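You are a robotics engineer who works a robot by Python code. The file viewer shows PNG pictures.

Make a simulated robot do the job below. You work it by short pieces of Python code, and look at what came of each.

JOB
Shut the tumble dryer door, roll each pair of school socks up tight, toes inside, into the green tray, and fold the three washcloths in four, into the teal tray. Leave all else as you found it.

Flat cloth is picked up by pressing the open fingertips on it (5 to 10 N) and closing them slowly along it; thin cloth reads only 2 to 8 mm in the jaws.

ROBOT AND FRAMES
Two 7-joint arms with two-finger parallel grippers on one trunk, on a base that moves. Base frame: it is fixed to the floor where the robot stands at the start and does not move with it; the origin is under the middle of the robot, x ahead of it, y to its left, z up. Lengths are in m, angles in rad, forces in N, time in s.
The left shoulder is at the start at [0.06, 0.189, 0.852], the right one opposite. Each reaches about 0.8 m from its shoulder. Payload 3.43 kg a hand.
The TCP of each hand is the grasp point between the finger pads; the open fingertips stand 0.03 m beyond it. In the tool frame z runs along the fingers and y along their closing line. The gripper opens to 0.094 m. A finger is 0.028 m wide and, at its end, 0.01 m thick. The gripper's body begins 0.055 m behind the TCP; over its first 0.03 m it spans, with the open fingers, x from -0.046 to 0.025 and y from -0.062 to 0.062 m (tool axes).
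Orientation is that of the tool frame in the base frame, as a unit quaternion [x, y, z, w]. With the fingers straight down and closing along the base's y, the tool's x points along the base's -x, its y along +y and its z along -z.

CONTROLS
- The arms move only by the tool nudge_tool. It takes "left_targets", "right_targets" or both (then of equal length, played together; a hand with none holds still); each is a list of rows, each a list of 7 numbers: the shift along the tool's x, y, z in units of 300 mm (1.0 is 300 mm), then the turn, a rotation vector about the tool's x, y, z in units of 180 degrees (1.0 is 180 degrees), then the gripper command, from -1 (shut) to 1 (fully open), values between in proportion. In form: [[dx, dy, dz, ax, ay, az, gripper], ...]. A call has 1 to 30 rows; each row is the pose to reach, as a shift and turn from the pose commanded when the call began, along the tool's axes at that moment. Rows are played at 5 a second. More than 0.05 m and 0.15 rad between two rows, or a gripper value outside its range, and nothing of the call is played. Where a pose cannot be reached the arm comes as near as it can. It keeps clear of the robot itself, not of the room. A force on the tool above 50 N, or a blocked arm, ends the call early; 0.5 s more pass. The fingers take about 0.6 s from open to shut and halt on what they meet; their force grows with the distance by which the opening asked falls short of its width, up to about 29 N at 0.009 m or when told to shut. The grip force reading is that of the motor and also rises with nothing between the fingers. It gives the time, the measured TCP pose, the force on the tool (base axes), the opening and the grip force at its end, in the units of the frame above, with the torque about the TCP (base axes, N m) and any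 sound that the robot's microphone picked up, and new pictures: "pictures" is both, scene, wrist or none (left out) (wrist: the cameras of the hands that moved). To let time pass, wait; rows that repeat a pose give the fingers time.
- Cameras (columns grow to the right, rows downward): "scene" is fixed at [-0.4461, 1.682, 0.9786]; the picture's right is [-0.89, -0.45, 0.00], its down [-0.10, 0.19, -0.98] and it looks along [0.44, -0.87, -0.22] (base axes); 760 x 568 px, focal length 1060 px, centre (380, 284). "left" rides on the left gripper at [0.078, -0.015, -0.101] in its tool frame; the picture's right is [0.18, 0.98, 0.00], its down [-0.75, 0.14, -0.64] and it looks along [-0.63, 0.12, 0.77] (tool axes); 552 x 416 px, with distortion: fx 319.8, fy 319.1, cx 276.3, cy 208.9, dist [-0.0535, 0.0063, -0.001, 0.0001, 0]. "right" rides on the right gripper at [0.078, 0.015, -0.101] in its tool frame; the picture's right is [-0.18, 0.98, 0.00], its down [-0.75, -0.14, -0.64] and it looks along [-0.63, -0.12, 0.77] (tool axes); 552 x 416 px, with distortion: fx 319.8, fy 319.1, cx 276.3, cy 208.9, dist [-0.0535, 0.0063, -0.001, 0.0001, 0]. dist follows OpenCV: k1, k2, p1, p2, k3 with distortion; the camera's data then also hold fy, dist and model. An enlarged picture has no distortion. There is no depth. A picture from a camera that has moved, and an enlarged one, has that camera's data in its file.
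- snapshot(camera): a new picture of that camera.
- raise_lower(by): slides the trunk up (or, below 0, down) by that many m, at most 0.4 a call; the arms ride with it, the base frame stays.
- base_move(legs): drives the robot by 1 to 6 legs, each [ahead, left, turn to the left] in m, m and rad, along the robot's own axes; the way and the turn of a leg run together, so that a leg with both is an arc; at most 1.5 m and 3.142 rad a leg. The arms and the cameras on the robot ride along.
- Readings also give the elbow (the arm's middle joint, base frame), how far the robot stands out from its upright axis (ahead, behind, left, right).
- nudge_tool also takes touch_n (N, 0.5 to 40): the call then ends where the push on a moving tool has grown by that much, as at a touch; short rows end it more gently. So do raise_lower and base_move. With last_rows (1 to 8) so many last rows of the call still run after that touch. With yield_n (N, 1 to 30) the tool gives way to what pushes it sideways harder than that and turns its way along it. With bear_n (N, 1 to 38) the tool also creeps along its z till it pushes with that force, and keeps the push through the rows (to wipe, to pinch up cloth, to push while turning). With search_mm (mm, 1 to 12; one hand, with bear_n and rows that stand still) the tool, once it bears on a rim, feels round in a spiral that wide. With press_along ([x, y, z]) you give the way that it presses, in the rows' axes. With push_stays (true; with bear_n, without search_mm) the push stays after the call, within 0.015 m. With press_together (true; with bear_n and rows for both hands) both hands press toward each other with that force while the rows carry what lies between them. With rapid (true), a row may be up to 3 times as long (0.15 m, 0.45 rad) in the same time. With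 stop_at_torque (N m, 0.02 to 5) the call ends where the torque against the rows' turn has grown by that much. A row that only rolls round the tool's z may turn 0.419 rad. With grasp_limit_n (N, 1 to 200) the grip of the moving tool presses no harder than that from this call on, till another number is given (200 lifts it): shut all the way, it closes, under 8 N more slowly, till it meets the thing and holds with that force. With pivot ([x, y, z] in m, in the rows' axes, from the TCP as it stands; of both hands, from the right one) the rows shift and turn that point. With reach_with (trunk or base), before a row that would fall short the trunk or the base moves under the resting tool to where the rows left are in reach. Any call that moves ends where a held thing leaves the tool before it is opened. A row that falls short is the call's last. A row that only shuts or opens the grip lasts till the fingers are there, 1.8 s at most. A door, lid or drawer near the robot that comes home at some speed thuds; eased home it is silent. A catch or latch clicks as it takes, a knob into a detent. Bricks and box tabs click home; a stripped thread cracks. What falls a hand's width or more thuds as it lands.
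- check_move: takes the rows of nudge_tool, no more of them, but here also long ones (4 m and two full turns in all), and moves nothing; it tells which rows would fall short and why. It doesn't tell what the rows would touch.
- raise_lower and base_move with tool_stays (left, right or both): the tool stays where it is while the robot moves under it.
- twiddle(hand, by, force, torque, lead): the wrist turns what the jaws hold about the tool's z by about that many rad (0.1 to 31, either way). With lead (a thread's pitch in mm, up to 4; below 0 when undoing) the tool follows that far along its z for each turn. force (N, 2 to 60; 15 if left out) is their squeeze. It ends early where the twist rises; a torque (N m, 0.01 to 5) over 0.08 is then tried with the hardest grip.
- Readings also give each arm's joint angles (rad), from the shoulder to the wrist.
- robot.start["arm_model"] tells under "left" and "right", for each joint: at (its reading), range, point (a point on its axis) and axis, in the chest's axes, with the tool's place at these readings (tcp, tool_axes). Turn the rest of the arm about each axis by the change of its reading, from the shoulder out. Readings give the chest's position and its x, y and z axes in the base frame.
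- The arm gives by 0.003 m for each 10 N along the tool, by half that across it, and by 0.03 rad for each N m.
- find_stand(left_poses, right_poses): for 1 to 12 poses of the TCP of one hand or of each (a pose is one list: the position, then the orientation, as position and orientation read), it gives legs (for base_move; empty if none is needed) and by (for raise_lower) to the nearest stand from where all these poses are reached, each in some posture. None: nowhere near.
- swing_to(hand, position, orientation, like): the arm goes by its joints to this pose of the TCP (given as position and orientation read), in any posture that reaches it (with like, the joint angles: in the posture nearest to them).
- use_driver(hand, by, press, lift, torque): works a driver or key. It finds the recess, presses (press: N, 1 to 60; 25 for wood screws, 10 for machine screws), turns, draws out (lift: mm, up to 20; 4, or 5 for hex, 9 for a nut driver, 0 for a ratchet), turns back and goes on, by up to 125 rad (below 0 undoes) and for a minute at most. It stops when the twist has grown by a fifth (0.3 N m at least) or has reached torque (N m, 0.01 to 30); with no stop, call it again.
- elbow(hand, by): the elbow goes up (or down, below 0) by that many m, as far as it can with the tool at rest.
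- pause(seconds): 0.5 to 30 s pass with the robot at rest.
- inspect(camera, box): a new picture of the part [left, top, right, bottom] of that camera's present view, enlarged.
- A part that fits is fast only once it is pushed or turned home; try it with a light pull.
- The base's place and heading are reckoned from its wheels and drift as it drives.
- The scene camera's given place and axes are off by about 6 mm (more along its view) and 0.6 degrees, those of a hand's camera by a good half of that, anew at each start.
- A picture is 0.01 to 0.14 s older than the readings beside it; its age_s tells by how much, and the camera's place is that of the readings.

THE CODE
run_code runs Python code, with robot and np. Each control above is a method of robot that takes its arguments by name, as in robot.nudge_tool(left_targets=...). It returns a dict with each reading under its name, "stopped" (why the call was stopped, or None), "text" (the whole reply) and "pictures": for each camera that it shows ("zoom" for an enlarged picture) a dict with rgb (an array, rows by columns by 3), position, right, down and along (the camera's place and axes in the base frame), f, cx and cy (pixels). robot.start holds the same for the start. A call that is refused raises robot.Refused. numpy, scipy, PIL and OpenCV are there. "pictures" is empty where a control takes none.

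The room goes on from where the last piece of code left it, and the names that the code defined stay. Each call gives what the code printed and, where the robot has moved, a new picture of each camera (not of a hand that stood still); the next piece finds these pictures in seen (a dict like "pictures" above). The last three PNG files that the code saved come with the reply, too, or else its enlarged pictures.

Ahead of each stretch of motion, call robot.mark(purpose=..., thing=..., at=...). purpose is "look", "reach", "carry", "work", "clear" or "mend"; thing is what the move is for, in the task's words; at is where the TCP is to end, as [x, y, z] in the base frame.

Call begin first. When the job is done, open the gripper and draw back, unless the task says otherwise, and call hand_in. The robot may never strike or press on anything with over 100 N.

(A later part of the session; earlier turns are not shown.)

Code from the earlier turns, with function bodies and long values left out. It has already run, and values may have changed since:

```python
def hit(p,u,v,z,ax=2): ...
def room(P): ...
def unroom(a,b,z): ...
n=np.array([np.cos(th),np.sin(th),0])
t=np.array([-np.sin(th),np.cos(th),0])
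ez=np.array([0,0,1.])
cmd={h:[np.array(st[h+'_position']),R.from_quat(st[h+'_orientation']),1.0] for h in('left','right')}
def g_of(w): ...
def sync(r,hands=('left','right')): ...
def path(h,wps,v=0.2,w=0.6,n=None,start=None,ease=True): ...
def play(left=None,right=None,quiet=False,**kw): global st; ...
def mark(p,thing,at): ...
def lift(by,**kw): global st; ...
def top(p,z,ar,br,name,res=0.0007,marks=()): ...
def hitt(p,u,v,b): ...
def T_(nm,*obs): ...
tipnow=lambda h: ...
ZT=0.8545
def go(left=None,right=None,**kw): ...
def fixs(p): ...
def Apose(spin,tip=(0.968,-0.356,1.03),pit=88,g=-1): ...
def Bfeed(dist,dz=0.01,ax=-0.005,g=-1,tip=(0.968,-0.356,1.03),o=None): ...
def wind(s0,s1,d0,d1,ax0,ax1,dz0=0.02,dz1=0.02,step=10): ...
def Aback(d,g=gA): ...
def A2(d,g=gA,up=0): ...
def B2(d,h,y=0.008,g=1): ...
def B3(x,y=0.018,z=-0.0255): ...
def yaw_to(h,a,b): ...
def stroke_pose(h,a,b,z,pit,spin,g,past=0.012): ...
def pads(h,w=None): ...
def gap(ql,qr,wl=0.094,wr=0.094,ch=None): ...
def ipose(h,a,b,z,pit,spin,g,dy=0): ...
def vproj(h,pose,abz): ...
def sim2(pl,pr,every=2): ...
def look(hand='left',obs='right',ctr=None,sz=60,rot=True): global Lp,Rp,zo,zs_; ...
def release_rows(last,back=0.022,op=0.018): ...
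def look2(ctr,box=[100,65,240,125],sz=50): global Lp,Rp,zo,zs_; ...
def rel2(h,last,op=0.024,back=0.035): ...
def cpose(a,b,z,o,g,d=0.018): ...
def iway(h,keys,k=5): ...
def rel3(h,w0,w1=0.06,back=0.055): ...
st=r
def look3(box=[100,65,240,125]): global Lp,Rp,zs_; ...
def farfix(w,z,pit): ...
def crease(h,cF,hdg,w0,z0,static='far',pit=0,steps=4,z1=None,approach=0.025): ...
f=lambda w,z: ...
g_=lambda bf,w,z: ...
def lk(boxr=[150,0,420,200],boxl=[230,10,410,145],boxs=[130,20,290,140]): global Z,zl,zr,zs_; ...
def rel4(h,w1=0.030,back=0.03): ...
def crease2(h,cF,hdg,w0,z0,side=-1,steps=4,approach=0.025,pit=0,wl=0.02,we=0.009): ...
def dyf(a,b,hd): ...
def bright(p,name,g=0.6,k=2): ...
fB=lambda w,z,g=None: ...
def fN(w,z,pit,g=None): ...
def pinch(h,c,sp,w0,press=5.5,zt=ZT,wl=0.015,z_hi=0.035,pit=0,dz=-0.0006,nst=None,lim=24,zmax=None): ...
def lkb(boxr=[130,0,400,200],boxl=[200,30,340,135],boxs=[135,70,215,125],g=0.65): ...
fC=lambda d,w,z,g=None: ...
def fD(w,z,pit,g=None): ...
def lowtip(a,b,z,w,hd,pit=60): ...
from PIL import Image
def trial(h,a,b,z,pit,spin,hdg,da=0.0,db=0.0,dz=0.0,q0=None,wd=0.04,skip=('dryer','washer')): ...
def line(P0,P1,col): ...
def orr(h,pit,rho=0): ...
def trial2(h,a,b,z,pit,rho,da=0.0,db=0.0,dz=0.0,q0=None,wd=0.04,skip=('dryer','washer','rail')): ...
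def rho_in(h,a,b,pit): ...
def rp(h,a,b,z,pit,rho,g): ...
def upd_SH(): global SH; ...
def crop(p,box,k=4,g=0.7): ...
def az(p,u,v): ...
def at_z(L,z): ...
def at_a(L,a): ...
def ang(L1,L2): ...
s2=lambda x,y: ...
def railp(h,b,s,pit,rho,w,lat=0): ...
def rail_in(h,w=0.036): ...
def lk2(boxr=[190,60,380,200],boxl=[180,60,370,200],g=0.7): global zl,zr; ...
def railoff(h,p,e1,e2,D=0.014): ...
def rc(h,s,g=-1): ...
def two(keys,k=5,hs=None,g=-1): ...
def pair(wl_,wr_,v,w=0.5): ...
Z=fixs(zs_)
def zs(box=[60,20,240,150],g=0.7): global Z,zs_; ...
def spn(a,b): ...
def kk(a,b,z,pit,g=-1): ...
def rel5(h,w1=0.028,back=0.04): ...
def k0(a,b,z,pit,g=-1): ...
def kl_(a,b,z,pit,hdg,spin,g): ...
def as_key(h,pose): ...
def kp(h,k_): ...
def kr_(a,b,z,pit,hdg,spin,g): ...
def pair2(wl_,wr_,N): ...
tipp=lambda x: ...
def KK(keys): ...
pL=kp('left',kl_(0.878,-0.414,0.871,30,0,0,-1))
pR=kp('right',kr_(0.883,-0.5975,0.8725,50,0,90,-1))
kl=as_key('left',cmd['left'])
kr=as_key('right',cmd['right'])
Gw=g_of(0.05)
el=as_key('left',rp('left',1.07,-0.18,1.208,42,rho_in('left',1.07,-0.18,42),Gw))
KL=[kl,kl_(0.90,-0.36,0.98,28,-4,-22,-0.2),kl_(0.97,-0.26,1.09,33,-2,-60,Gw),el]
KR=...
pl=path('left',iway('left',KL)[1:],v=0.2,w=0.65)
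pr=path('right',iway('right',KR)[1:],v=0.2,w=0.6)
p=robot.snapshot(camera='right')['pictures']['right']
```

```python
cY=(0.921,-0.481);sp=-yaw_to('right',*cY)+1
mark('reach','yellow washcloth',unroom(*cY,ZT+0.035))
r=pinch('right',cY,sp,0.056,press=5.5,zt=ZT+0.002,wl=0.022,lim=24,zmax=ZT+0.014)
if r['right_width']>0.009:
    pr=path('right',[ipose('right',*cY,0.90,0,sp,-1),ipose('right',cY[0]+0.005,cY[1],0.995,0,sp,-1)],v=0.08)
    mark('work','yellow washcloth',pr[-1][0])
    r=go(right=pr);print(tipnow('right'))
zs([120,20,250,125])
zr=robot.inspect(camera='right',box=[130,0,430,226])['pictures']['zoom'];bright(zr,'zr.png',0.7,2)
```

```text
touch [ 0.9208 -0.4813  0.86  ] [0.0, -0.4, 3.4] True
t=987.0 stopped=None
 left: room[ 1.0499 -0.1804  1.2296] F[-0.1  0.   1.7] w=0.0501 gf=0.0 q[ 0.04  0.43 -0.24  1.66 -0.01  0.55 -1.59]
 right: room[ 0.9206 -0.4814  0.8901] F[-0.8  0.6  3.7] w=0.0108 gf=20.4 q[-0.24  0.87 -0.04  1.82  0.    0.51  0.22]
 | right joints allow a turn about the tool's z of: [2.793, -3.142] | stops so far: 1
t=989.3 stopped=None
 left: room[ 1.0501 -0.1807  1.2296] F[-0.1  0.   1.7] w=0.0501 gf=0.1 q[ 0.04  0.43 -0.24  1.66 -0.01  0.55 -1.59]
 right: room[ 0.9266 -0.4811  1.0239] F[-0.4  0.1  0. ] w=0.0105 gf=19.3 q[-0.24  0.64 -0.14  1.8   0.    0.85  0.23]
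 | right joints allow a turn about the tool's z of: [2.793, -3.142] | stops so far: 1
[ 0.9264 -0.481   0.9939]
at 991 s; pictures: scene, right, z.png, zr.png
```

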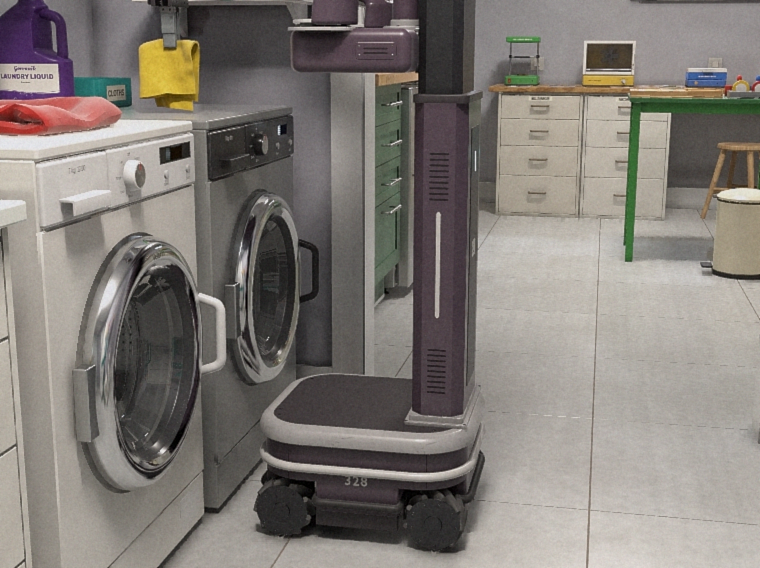

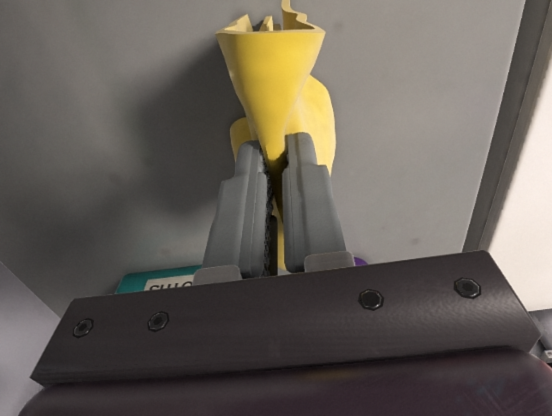

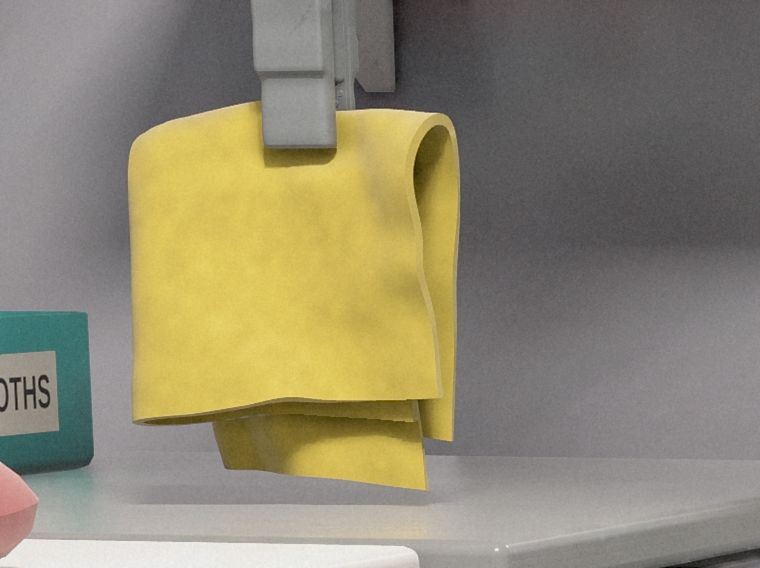

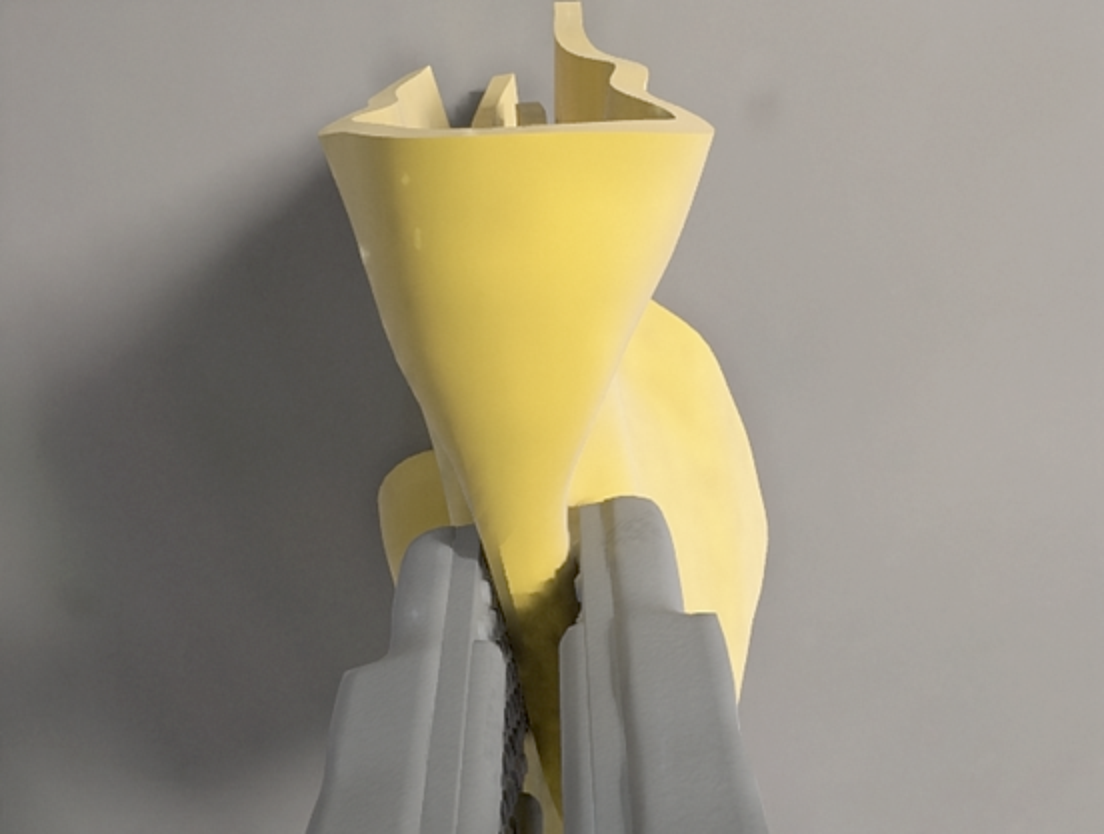

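```python
kr=as_key('right',cmd['right']);print(np.round(kr,2))
KR=[kr,[0.955,-0.525,1.005,8,22,-1,0],[1.01,-0.59,1.008,21,66,-1,0],kk(1.06,-0.626,1.003,32)]
pr=path('right',iway('right',KR)[1:],v=0.1,w=0.55);sim2(None,pr,4)
mark('carry','yellow washcloth',pr[-1][0])
r=go(right=pr);print(tipnow('right'))
zs([70,15,190,115])
zr=robot.inspect(camera='right',box=[180,0,480,226])['pictures']['zoom'];bright(zr,'zr.png',0.6,2)
```

```text
[  0.93  -0.48   0.99   0.   -13.09  -1.     0.  ]
0 [ 0.04  0.43 -0.24  1.66 -0.01  0.55 -1.59] 0 [-0.23  0.63 -0.14  1.81 -0.    0.84  0.15] 0.0 (0.215, 'body', 'wrist') {'rail': (0.019, 'fing')} {}
4 [ 0.04  0.43 -0.24  1.66 -0.01  0.55 -1.59] 0 [-0.16  0.6  -0.14  1.84 -0.    0.75 -0.23] 0.0 (0.24, 'body', 'body') {'rail': (0.019, 'fing')} {}
8 [ 0.04  0.43 -0.24  1.66 -0.01  0.55 -1.59] 0 [-0.06  0.58 -0.13  1.86 -0.    0.59 -0.75] 0.0 (0.256, 'up1', 'up1') {'rail': (0.019, 'fing')} {}
12 [ 0.04  0.43 -0.24  1.66 -0.01  0.55 -1.59] 0 [ 0.03  0.61 -0.12  1.85 -0.    0.41 -1.25] 0.0 (0.258, 'up1', 'up1') {'rail': (0.019, 'fing')} {}
16 [ 0.04  0.43 -0.24  1.66 -0.01  0.55 -1.59] 0 [ 0.07  0.65 -0.11  1.82 -0.    0.25 -1.58] 0.0 (0.258, 'up1', 'up1') {'rail': (0.019, 'fing')} {'shelf': (0.032, 'cam')}
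17 [ 0.04  0.43 -0.24  1.66 -0.01  0.55 -1.59] 0 [ 0.08  0.67 -0.11  1.81 -0.    0.21 -1.65] 0.0 (0.258, 'up1', 'up1') {'rail': (0.019, 'fing')} {'shelf': (0.028, 'cam')}
t=995.6 stopped=None
 left: room[ 1.05   -0.1809  1.2296] F[-0.1  0.   1.6] w=0.0501 gf=0.1 q[ 0.04  0.43 -0.24  1.67 -0.01  0.55 -1.59]
 right: room[ 1.0435 -0.6262  1.0269] F[-0.7  0.4 -0.9] w=0.0081 gf=22.1 q[ 0.08  0.64 -0.06  1.8  -0.    0.21 -1.64]
 | right joints allow a turn about the tool's z of: [4.712, -1.396] | stops so far: 1
[ 1.0593 -0.6275  1.0014]
at 996 s; pictures: scene, right, z.png, zr.png
```

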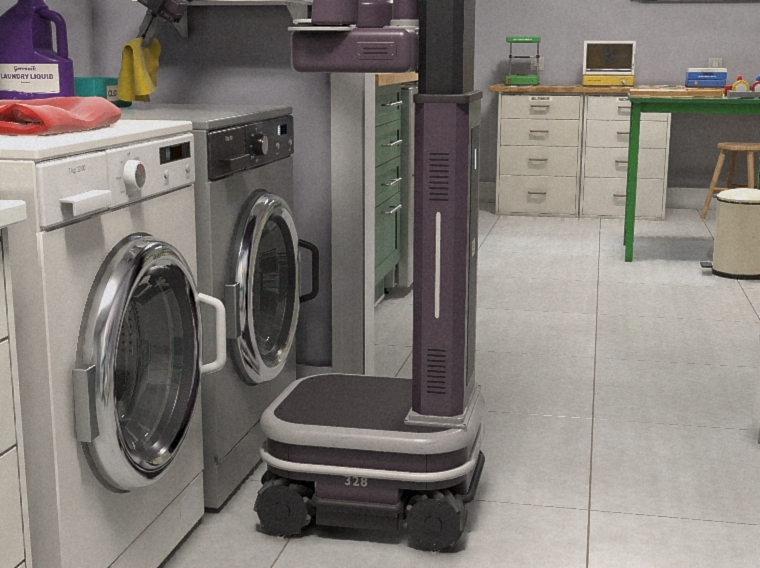

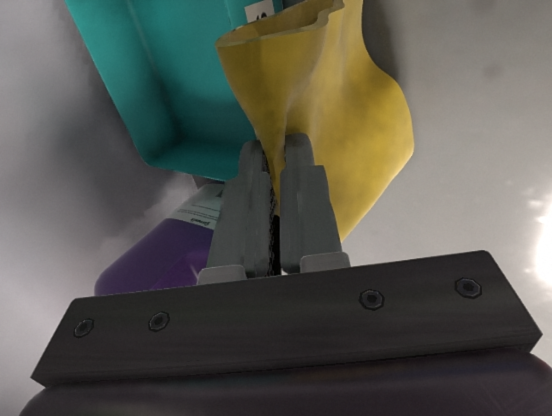

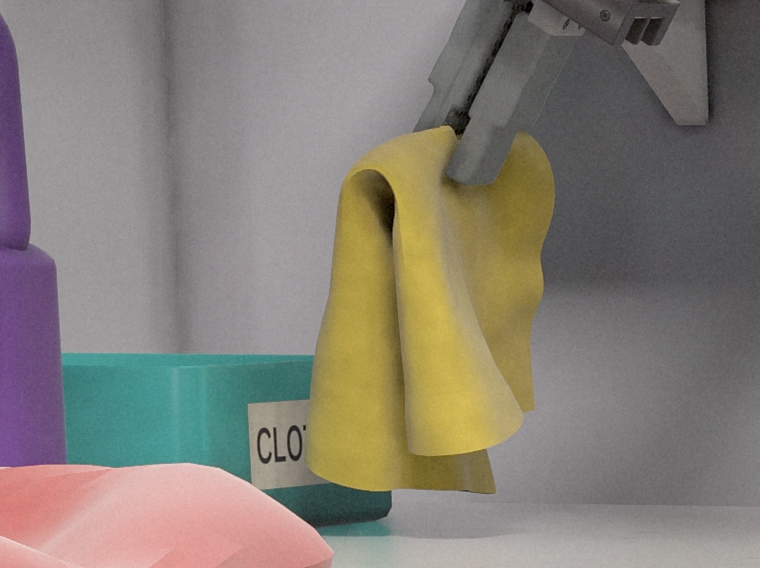

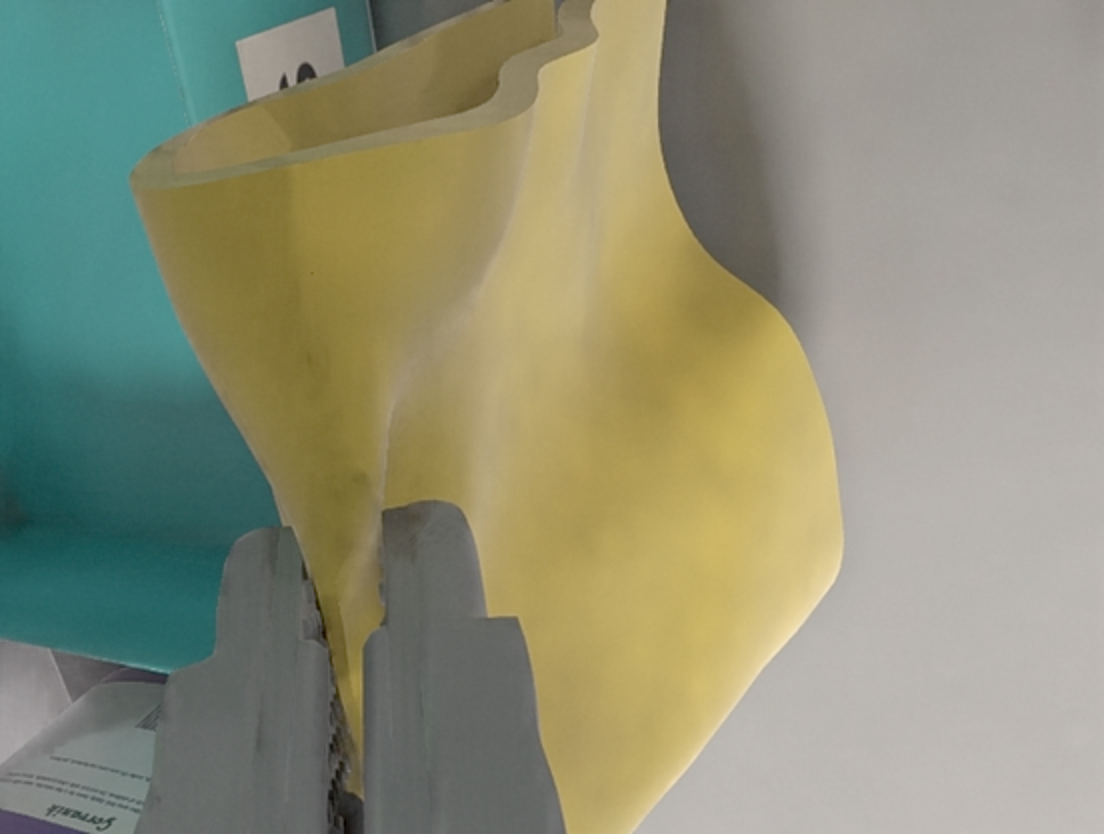

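```python
kr=as_key('right',cmd['right'])
KR=[kr,kk(1.09,-0.63,0.985,37),kk(1.13,-0.633,0.973,41),kk(1.168,-0.636,0.963,44),kk(1.20,-0.638,0.948,46),kk(1.228,-0.639,0.93,47)]
pr=path('right',iway('right',KR)[1:],v=0.07,w=0.5)
mark('carry','yellow washcloth',pr[-1][0])
r=go(right=pr);print(tipnow('right'))
p=robot.snapshot(camera='right')['pictures']['right'];bright(p,'r.png',0.55,2)
zs([50,30,170,120])
```

```text
t=999.5 stopped=None
 left: room[ 1.0499 -0.1809  1.2297] F[-0.2  0.1  1.8] w=0.0501 gf=0.2 q[ 0.04  0.43 -0.24  1.67 -0.01  0.55 -1.59]
 right: room[ 1.2047 -0.6395  0.9479] F[-1.6 -0.1 -1. ] w=0.0078 gf=22.2 q[ 0.08  1.22 -0.11  1.1   0.02  0.11 -1.67]
 | right joints allow a turn about the tool's z of: [4.712, -1.396] | stops so far: 1
[ 1.2264 -0.6412  0.9272]
at 1000 s; pictures: scene, right, r.png, z.png
```

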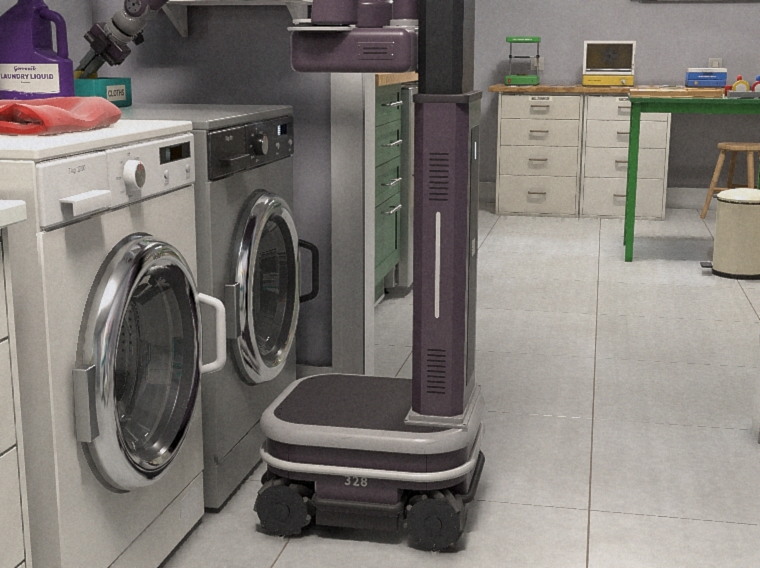

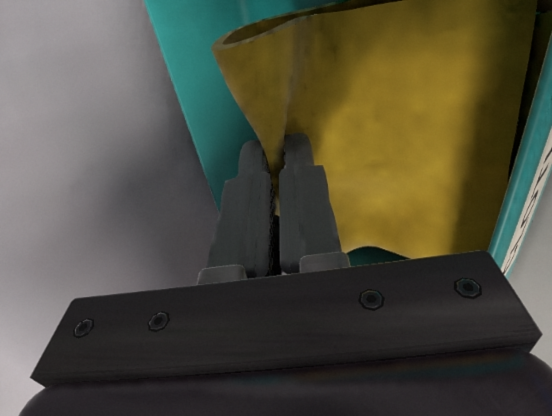

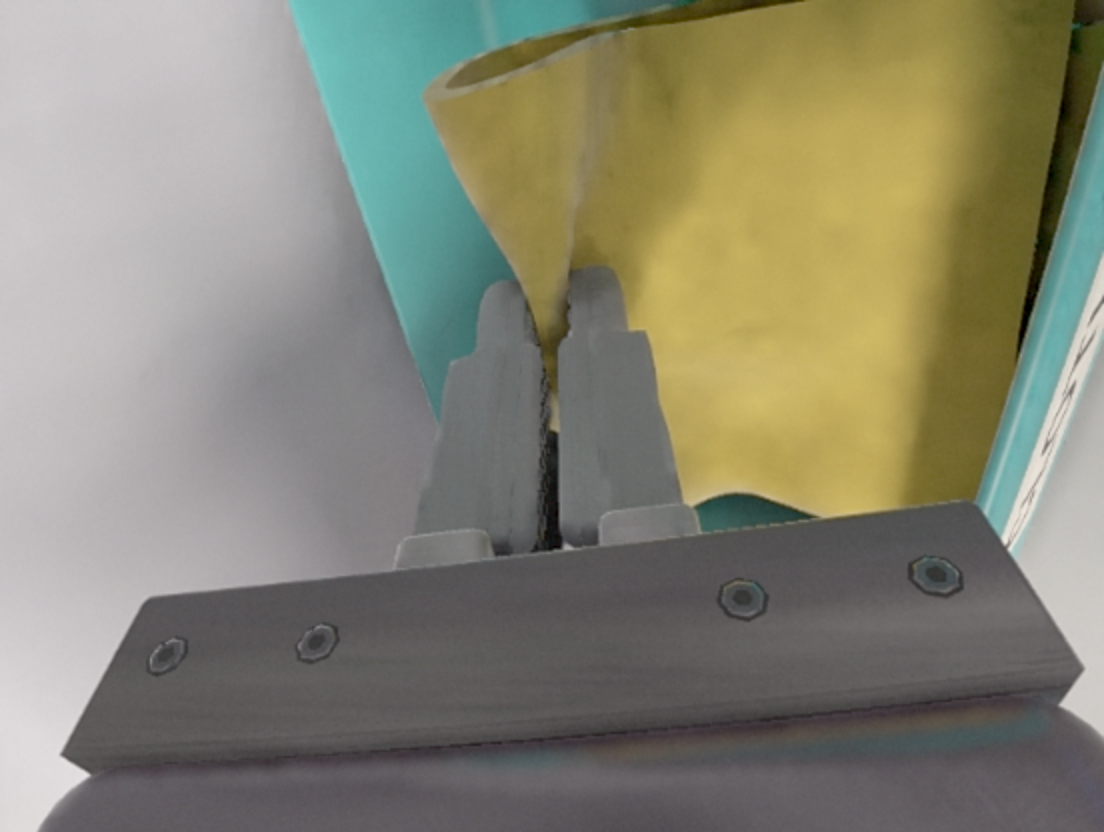

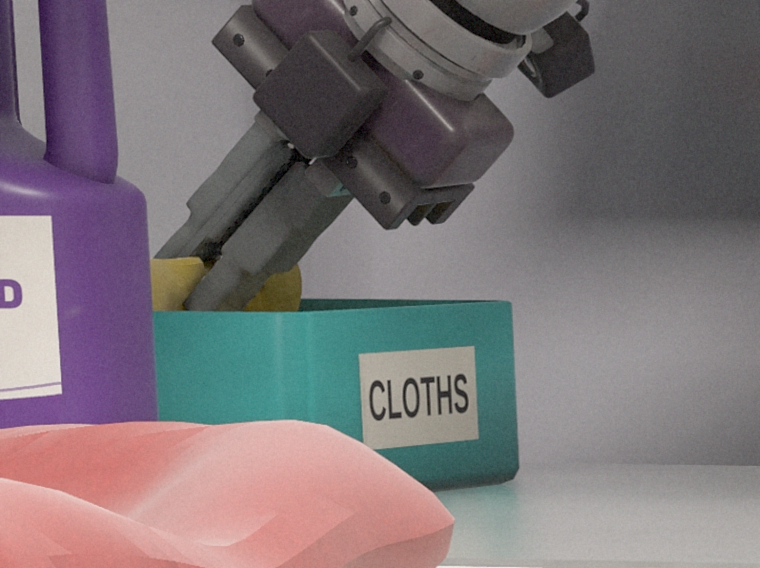

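```python
kr=as_key('right',cmd['right'])
KR=[kr,kk(1.25,-0.639,0.909,47.5),kk(1.266,-0.639,0.896,48)]
pr=path('right',iway('right',KR)[1:],v=0.05,w=0.5)
mark('carry','yellow washcloth',pr[-1][0])
r=go(right=pr);print(tipnow('right'))
p=robot.snapshot(camera='right')['pictures']['right'];bright(p,'r.png',0.5,2);top(p,0.868,(1.10,1.36),(-0.76,-0.5),'t.png',0.0004)
```

```text
t=1001.3 stopped=None
 left: room[ 1.0499 -0.1808  1.2297] F[-0.3  0.1  1.8] w=0.0501 gf=0.1 q[ 0.04  0.43 -0.24  1.67 -0.01  0.55 -1.59]
 right: room[ 1.243  -0.6395  0.9137] F[-2.  -0.4 -0.9] w=0.0078 gf=22.5 q[ 0.08  1.52 -0.19  0.7  -0.    0.27 -1.64]
 | right joints allow a turn about the tool's z of: [4.538, -1.396] | stops so far: 1
[ 1.2652 -0.6412  0.8936]
at 1001 s; pictures: scene, right, r.png, t.png
```

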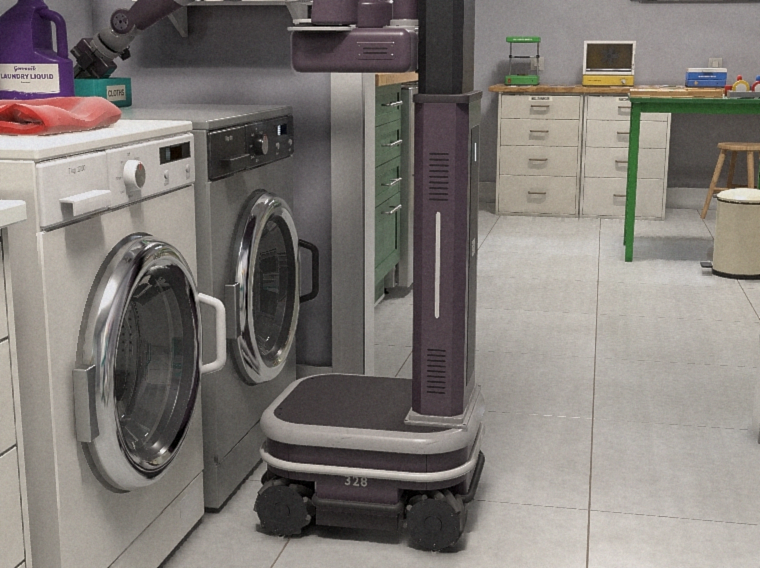

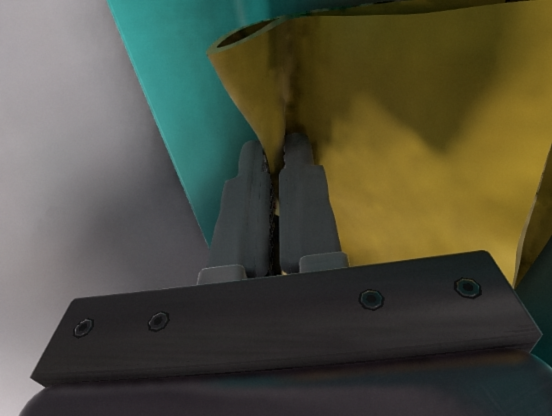

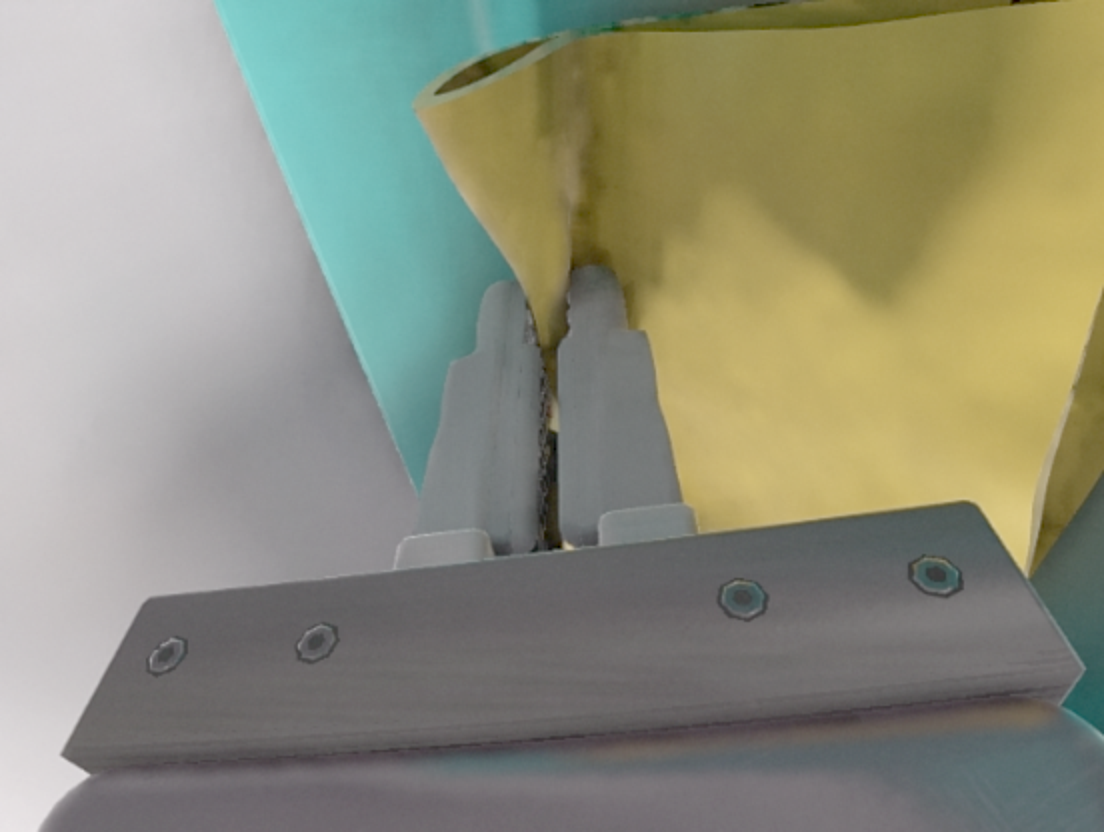

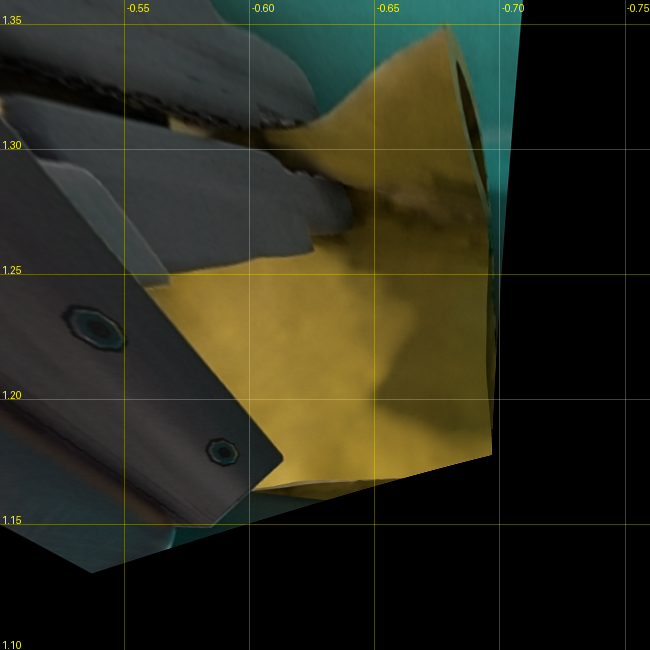

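```python
pr,w_=rel5('right')
pr=pr+path('right',w_+[ipose('right',1.21,-0.646,0.958,47,spn(1.21,-0.646),g_of(0.045)),ipose('right',1.18,-0.652,0.972,46,spn(1.18,-0.652),g_of(0.06))],v=0.06,start=pr[-1])
mark('clear','yellow washcloth',pr[-1][0])
r=go(right=pr,grasp_limit_n=200);print(tipnow('right'))
p=robot.snapshot(camera='right')['pictures']['right'];top(p,0.87,(1.10,1.36),(-0.76,-0.5),'t.png',0.0004);TY1=p
TZ1=robot.inspect(camera='right',box=[215,0,495,211])['pictures']['zoom'];bright(TZ1,'a.png',0.5,2)
```

```text
t=1004.9 stopped=None
 left: room[ 1.0499 -0.1809  1.2297] F[-0.3  0.1  2. ] w=0.0501 gf=0.2 q[ 0.04  0.43 -0.24  1.67 -0.01  0.55 -1.59]
 right: room[ 1.1578 -0.652   0.9902] F[-1.4  0.2 -0.5] w=0.06 gf=0.0 q[ 0.11  0.96 -0.04  1.4   0.04  0.02 -1.71]
 | right joints allow a turn about the tool's z of: [4.887, -1.571] | stops so far: 1
[ 1.1793 -0.6543  0.9694]
at 1005 s; pictures: scene, right, t.png, a.png
```

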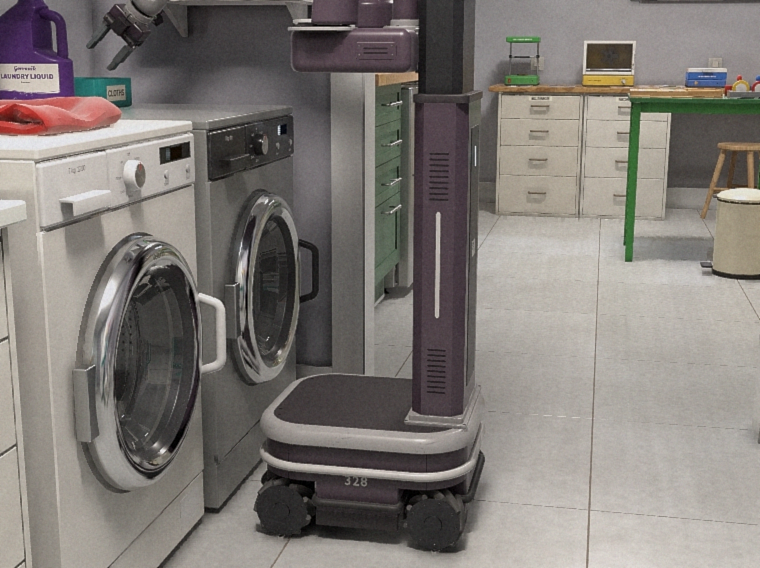

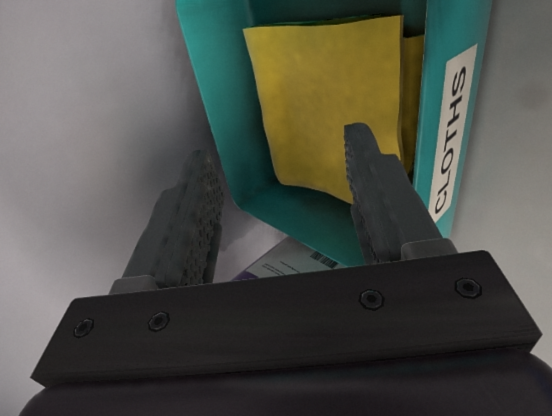

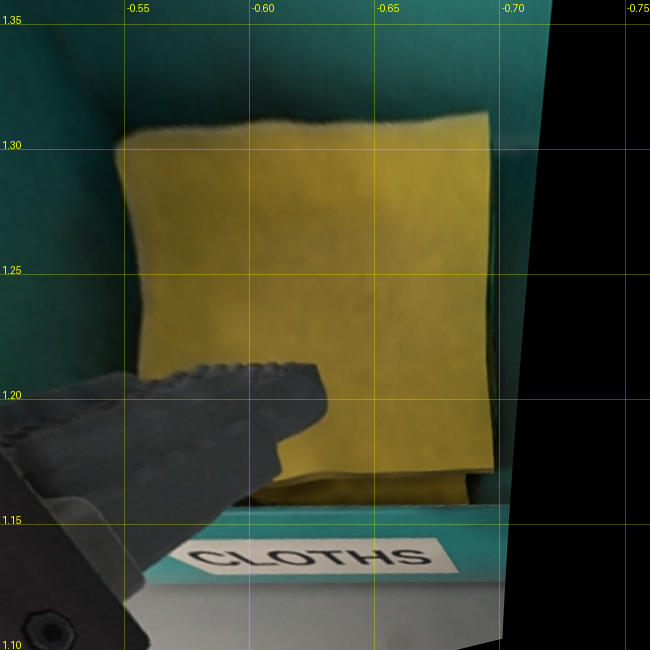

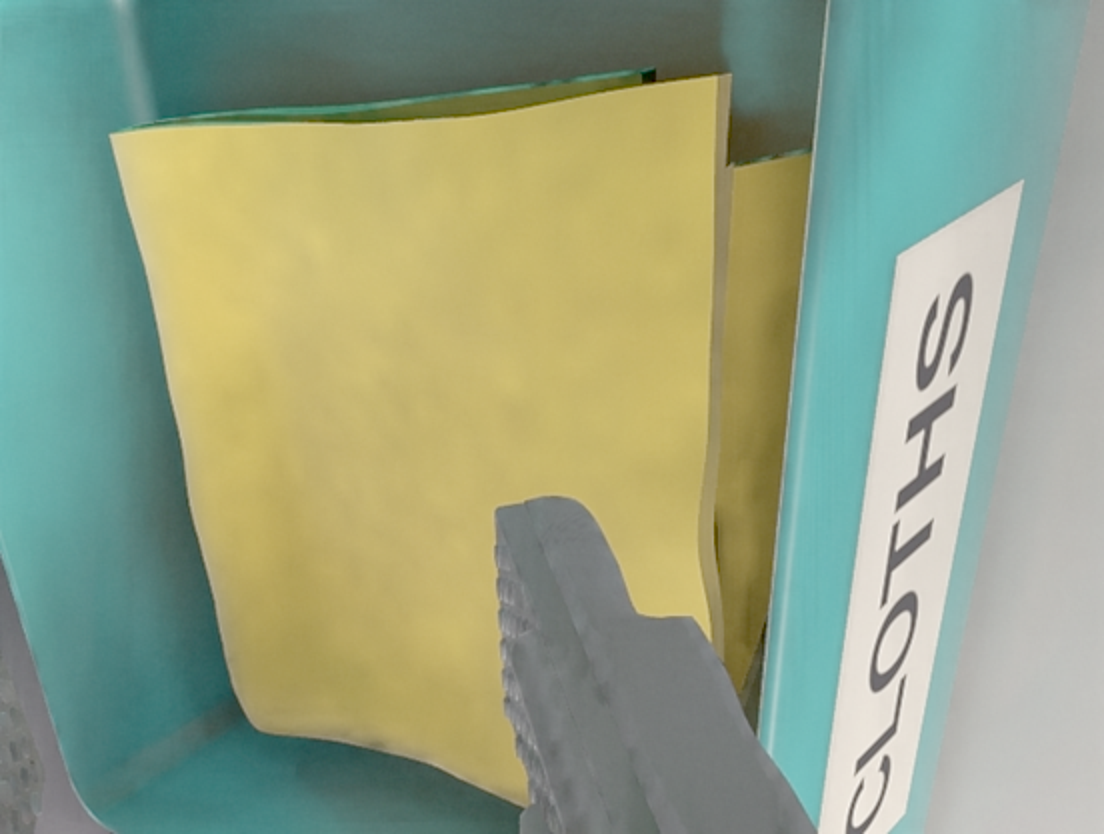

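```python
print('L4',room(hit(TZ1,*s2(655,70),0.861)),'L1',room(hit(TZ1,*s2(718,76),0.872)))
sync(st);kr=as_key('right',cmd['right']);Gw=g_of(0.05)
er=as_key('right',rp('right',1.075,-0.36,1.208,42,rho_in('right',1.075,-0.36,42),Gw));print(np.round(kr,2),np.round(er,2))
KR=[kr,[1.125,-0.635,1.005,41,94,Gw,0],[1.06,-0.57,1.07,36,88,Gw,0],[1.045,-0.45,1.15,38,80,Gw,0],er]
pr=path('right',iway('right',KR)[1:],v=0.16,w=0.6);sim2(None,pr,2)
mark('reach','white washcloth',pr[-1][0]+ez*0.13)
r=go(right=pr,quiet=True)
if r is not None and not r['stopped']:
    WR0=robot.snapshot(camera='right')['pictures']['right'];WL0b=robot.snapshot(camera='left')['pictures']['left']
    r=lift(0.13);upd_SH();print(tipnow('left'),tipnow('right'))
```

```text
L4 [ 1.1881 -0.6974  0.861 ] L1 [ 1.1717 -0.6974  0.872 ]
[ 1.18 -0.65  0.97 46.04 95.7   0.28  0.03] [ 1.08 -0.36  1.21 44.1  74.07  0.06  0.  ]
0 [ 0.04  0.43 -0.24  1.67 -0.01  0.55 -1.59] 0 [ 0.11  0.9  -0.04  1.46  0.02  0.04 -1.69] 0.0 (0.258, 'up1', 'up1') {'rail': (0.019, 'fing')} {'shelf': (0.018, 'cam'), 'teal': (0.028, 'fing')}
2 [ 0.04  0.43 -0.24  1.67 -0.01  0.55 -1.59] 0 [ 0.09  0.77 -0.03  1.59  0.01  0.09 -1.65] 0.0 (0.258, 'up1', 'up1') {'rail': (0.019, 'fing')} {'shelf': (0.019, 'cam')}
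4 [ 0.04  0.43 -0.24  1.67 -0.01  0.55 -1.59] 0 [ 0.05  0.63 -0.04  1.72  0.    0.17 -1.6 ] 0.0 (0.258, 'up1', 'up1') {'rail': (0.019, 'fing')} {'shelf': (0.04, 'cam')}
6 [ 0.04  0.43 -0.24  1.67 -0.01  0.55 -1.59] 0 [-0.02  0.5  -0.06  1.8  -0.    0.28 -1.54] 0.0 (0.258, 'up1', 'up1') {'rail': (0.019, 'fing')} {}
8 [ 0.04  0.43 -0.24  1.67 -0.01  0.55 -1.59] 0 [-0.13  0.44 -0.1   1.79 -0.    0.37 -1.47] 0.0 (0.245, 'body', 'body') {'rail': (0.019, 'fing')} {}
10 [ 0.04  0.43 -0.24  1.67 -0.01  0.55 -1.59] 0 [-0.23  0.43 -0.14  1.73 -0.    0.46 -1.4 ] 0.0 (0.192, 'body', 'body') {'rail': (0.019, 'fing')} {}
12 [ 0.04  0.43 -0.24  1.67 -0.01  0.55 -1.59] 0 [-0.31  0.46 -0.17  1.63 -0.    0.53 -1.35] 0.0 (0.151, 'body', 'body') {'rail': (0.019, 'fing')} {'rail': (0.039, 'fing')}
14 [ 0.04  0.43 -0.24  1.67 -0.01  0.55 -1.59] 0 [-0.36  0.52 -0.2   1.52 -0.    0.56 -1.31] 0.0 (0.12, 'body', 'body') {'rail': (0.019, 'fing')} {'rail': (0.02, 'fing')}
15 [ 0.04  0.43 -0.24  1.67 -0.01  0.55 -1.59] 0 [-0.38  0.56 -0.22  1.46 -0.    0.57 -1.29] 0.0 (0.107, 'body', 'body') {'rail': (0.019, 'fing')} {'rail': (0.012, 'fing'), 'bar': (0.044, 'fing')}
t=1010.8 stopped=None
 left: room[ 1.0503 -0.1802  1.3582] F[-0.2  0.1  1.6] w=0.0501 gf=0.1 q[ 0.04  0.43 -0.24  1.66 -0.01  0.55 -1.59]
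 right: room[ 1.0573 -0.3666  1.3597] F[-1.6  0.4 -0.3] w=0.0519 gf=0.2 q[-0.38  0.55 -0.19  1.43  0.01  0.59 -1.3 ]
 | stops so far: 1
[0.5417, -0.2606, 1.2606] [-0.834, 0.156]
{'left': array([ 0.5122, -0.2051]), 'right': array([ 0.5129, -0.5827])}
[ 1.0703 -0.1792  1.3359] [ 1.0765 -0.3589  1.338 ]
at 1011 s; pictures: scene, right, left
```

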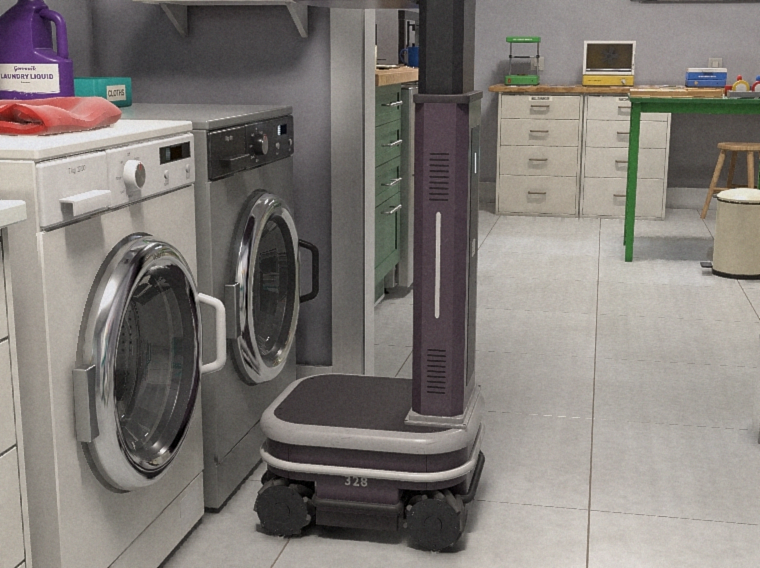

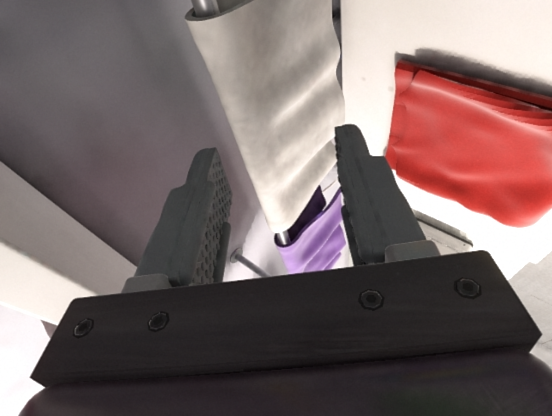

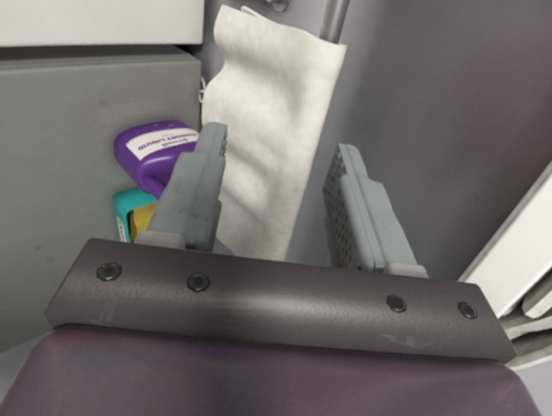

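```python
WR1=seen['right'];WL1=seen['left']
zr=robot.inspect(camera='right',box=[165,0,345,136])['pictures']['zoom'];zl=robot.inspect(camera='left',box=[190,0,370,136])['pictures']['zoom']
bright(zr,'zr.png',0.9,2);bright(zl,'zl.png',1.2,2)
im=Image.new('RGB',(1104,1250));im.paste(crop(WR0,[0,0,552,208],2,1.0),(0,0));im.paste(crop(WL0b,[276,0,552,208],4,1.3),(0,418));im.save('a.png')
```

```text
at 1011 s; pictures: zr.png, zl.png, a.png
```

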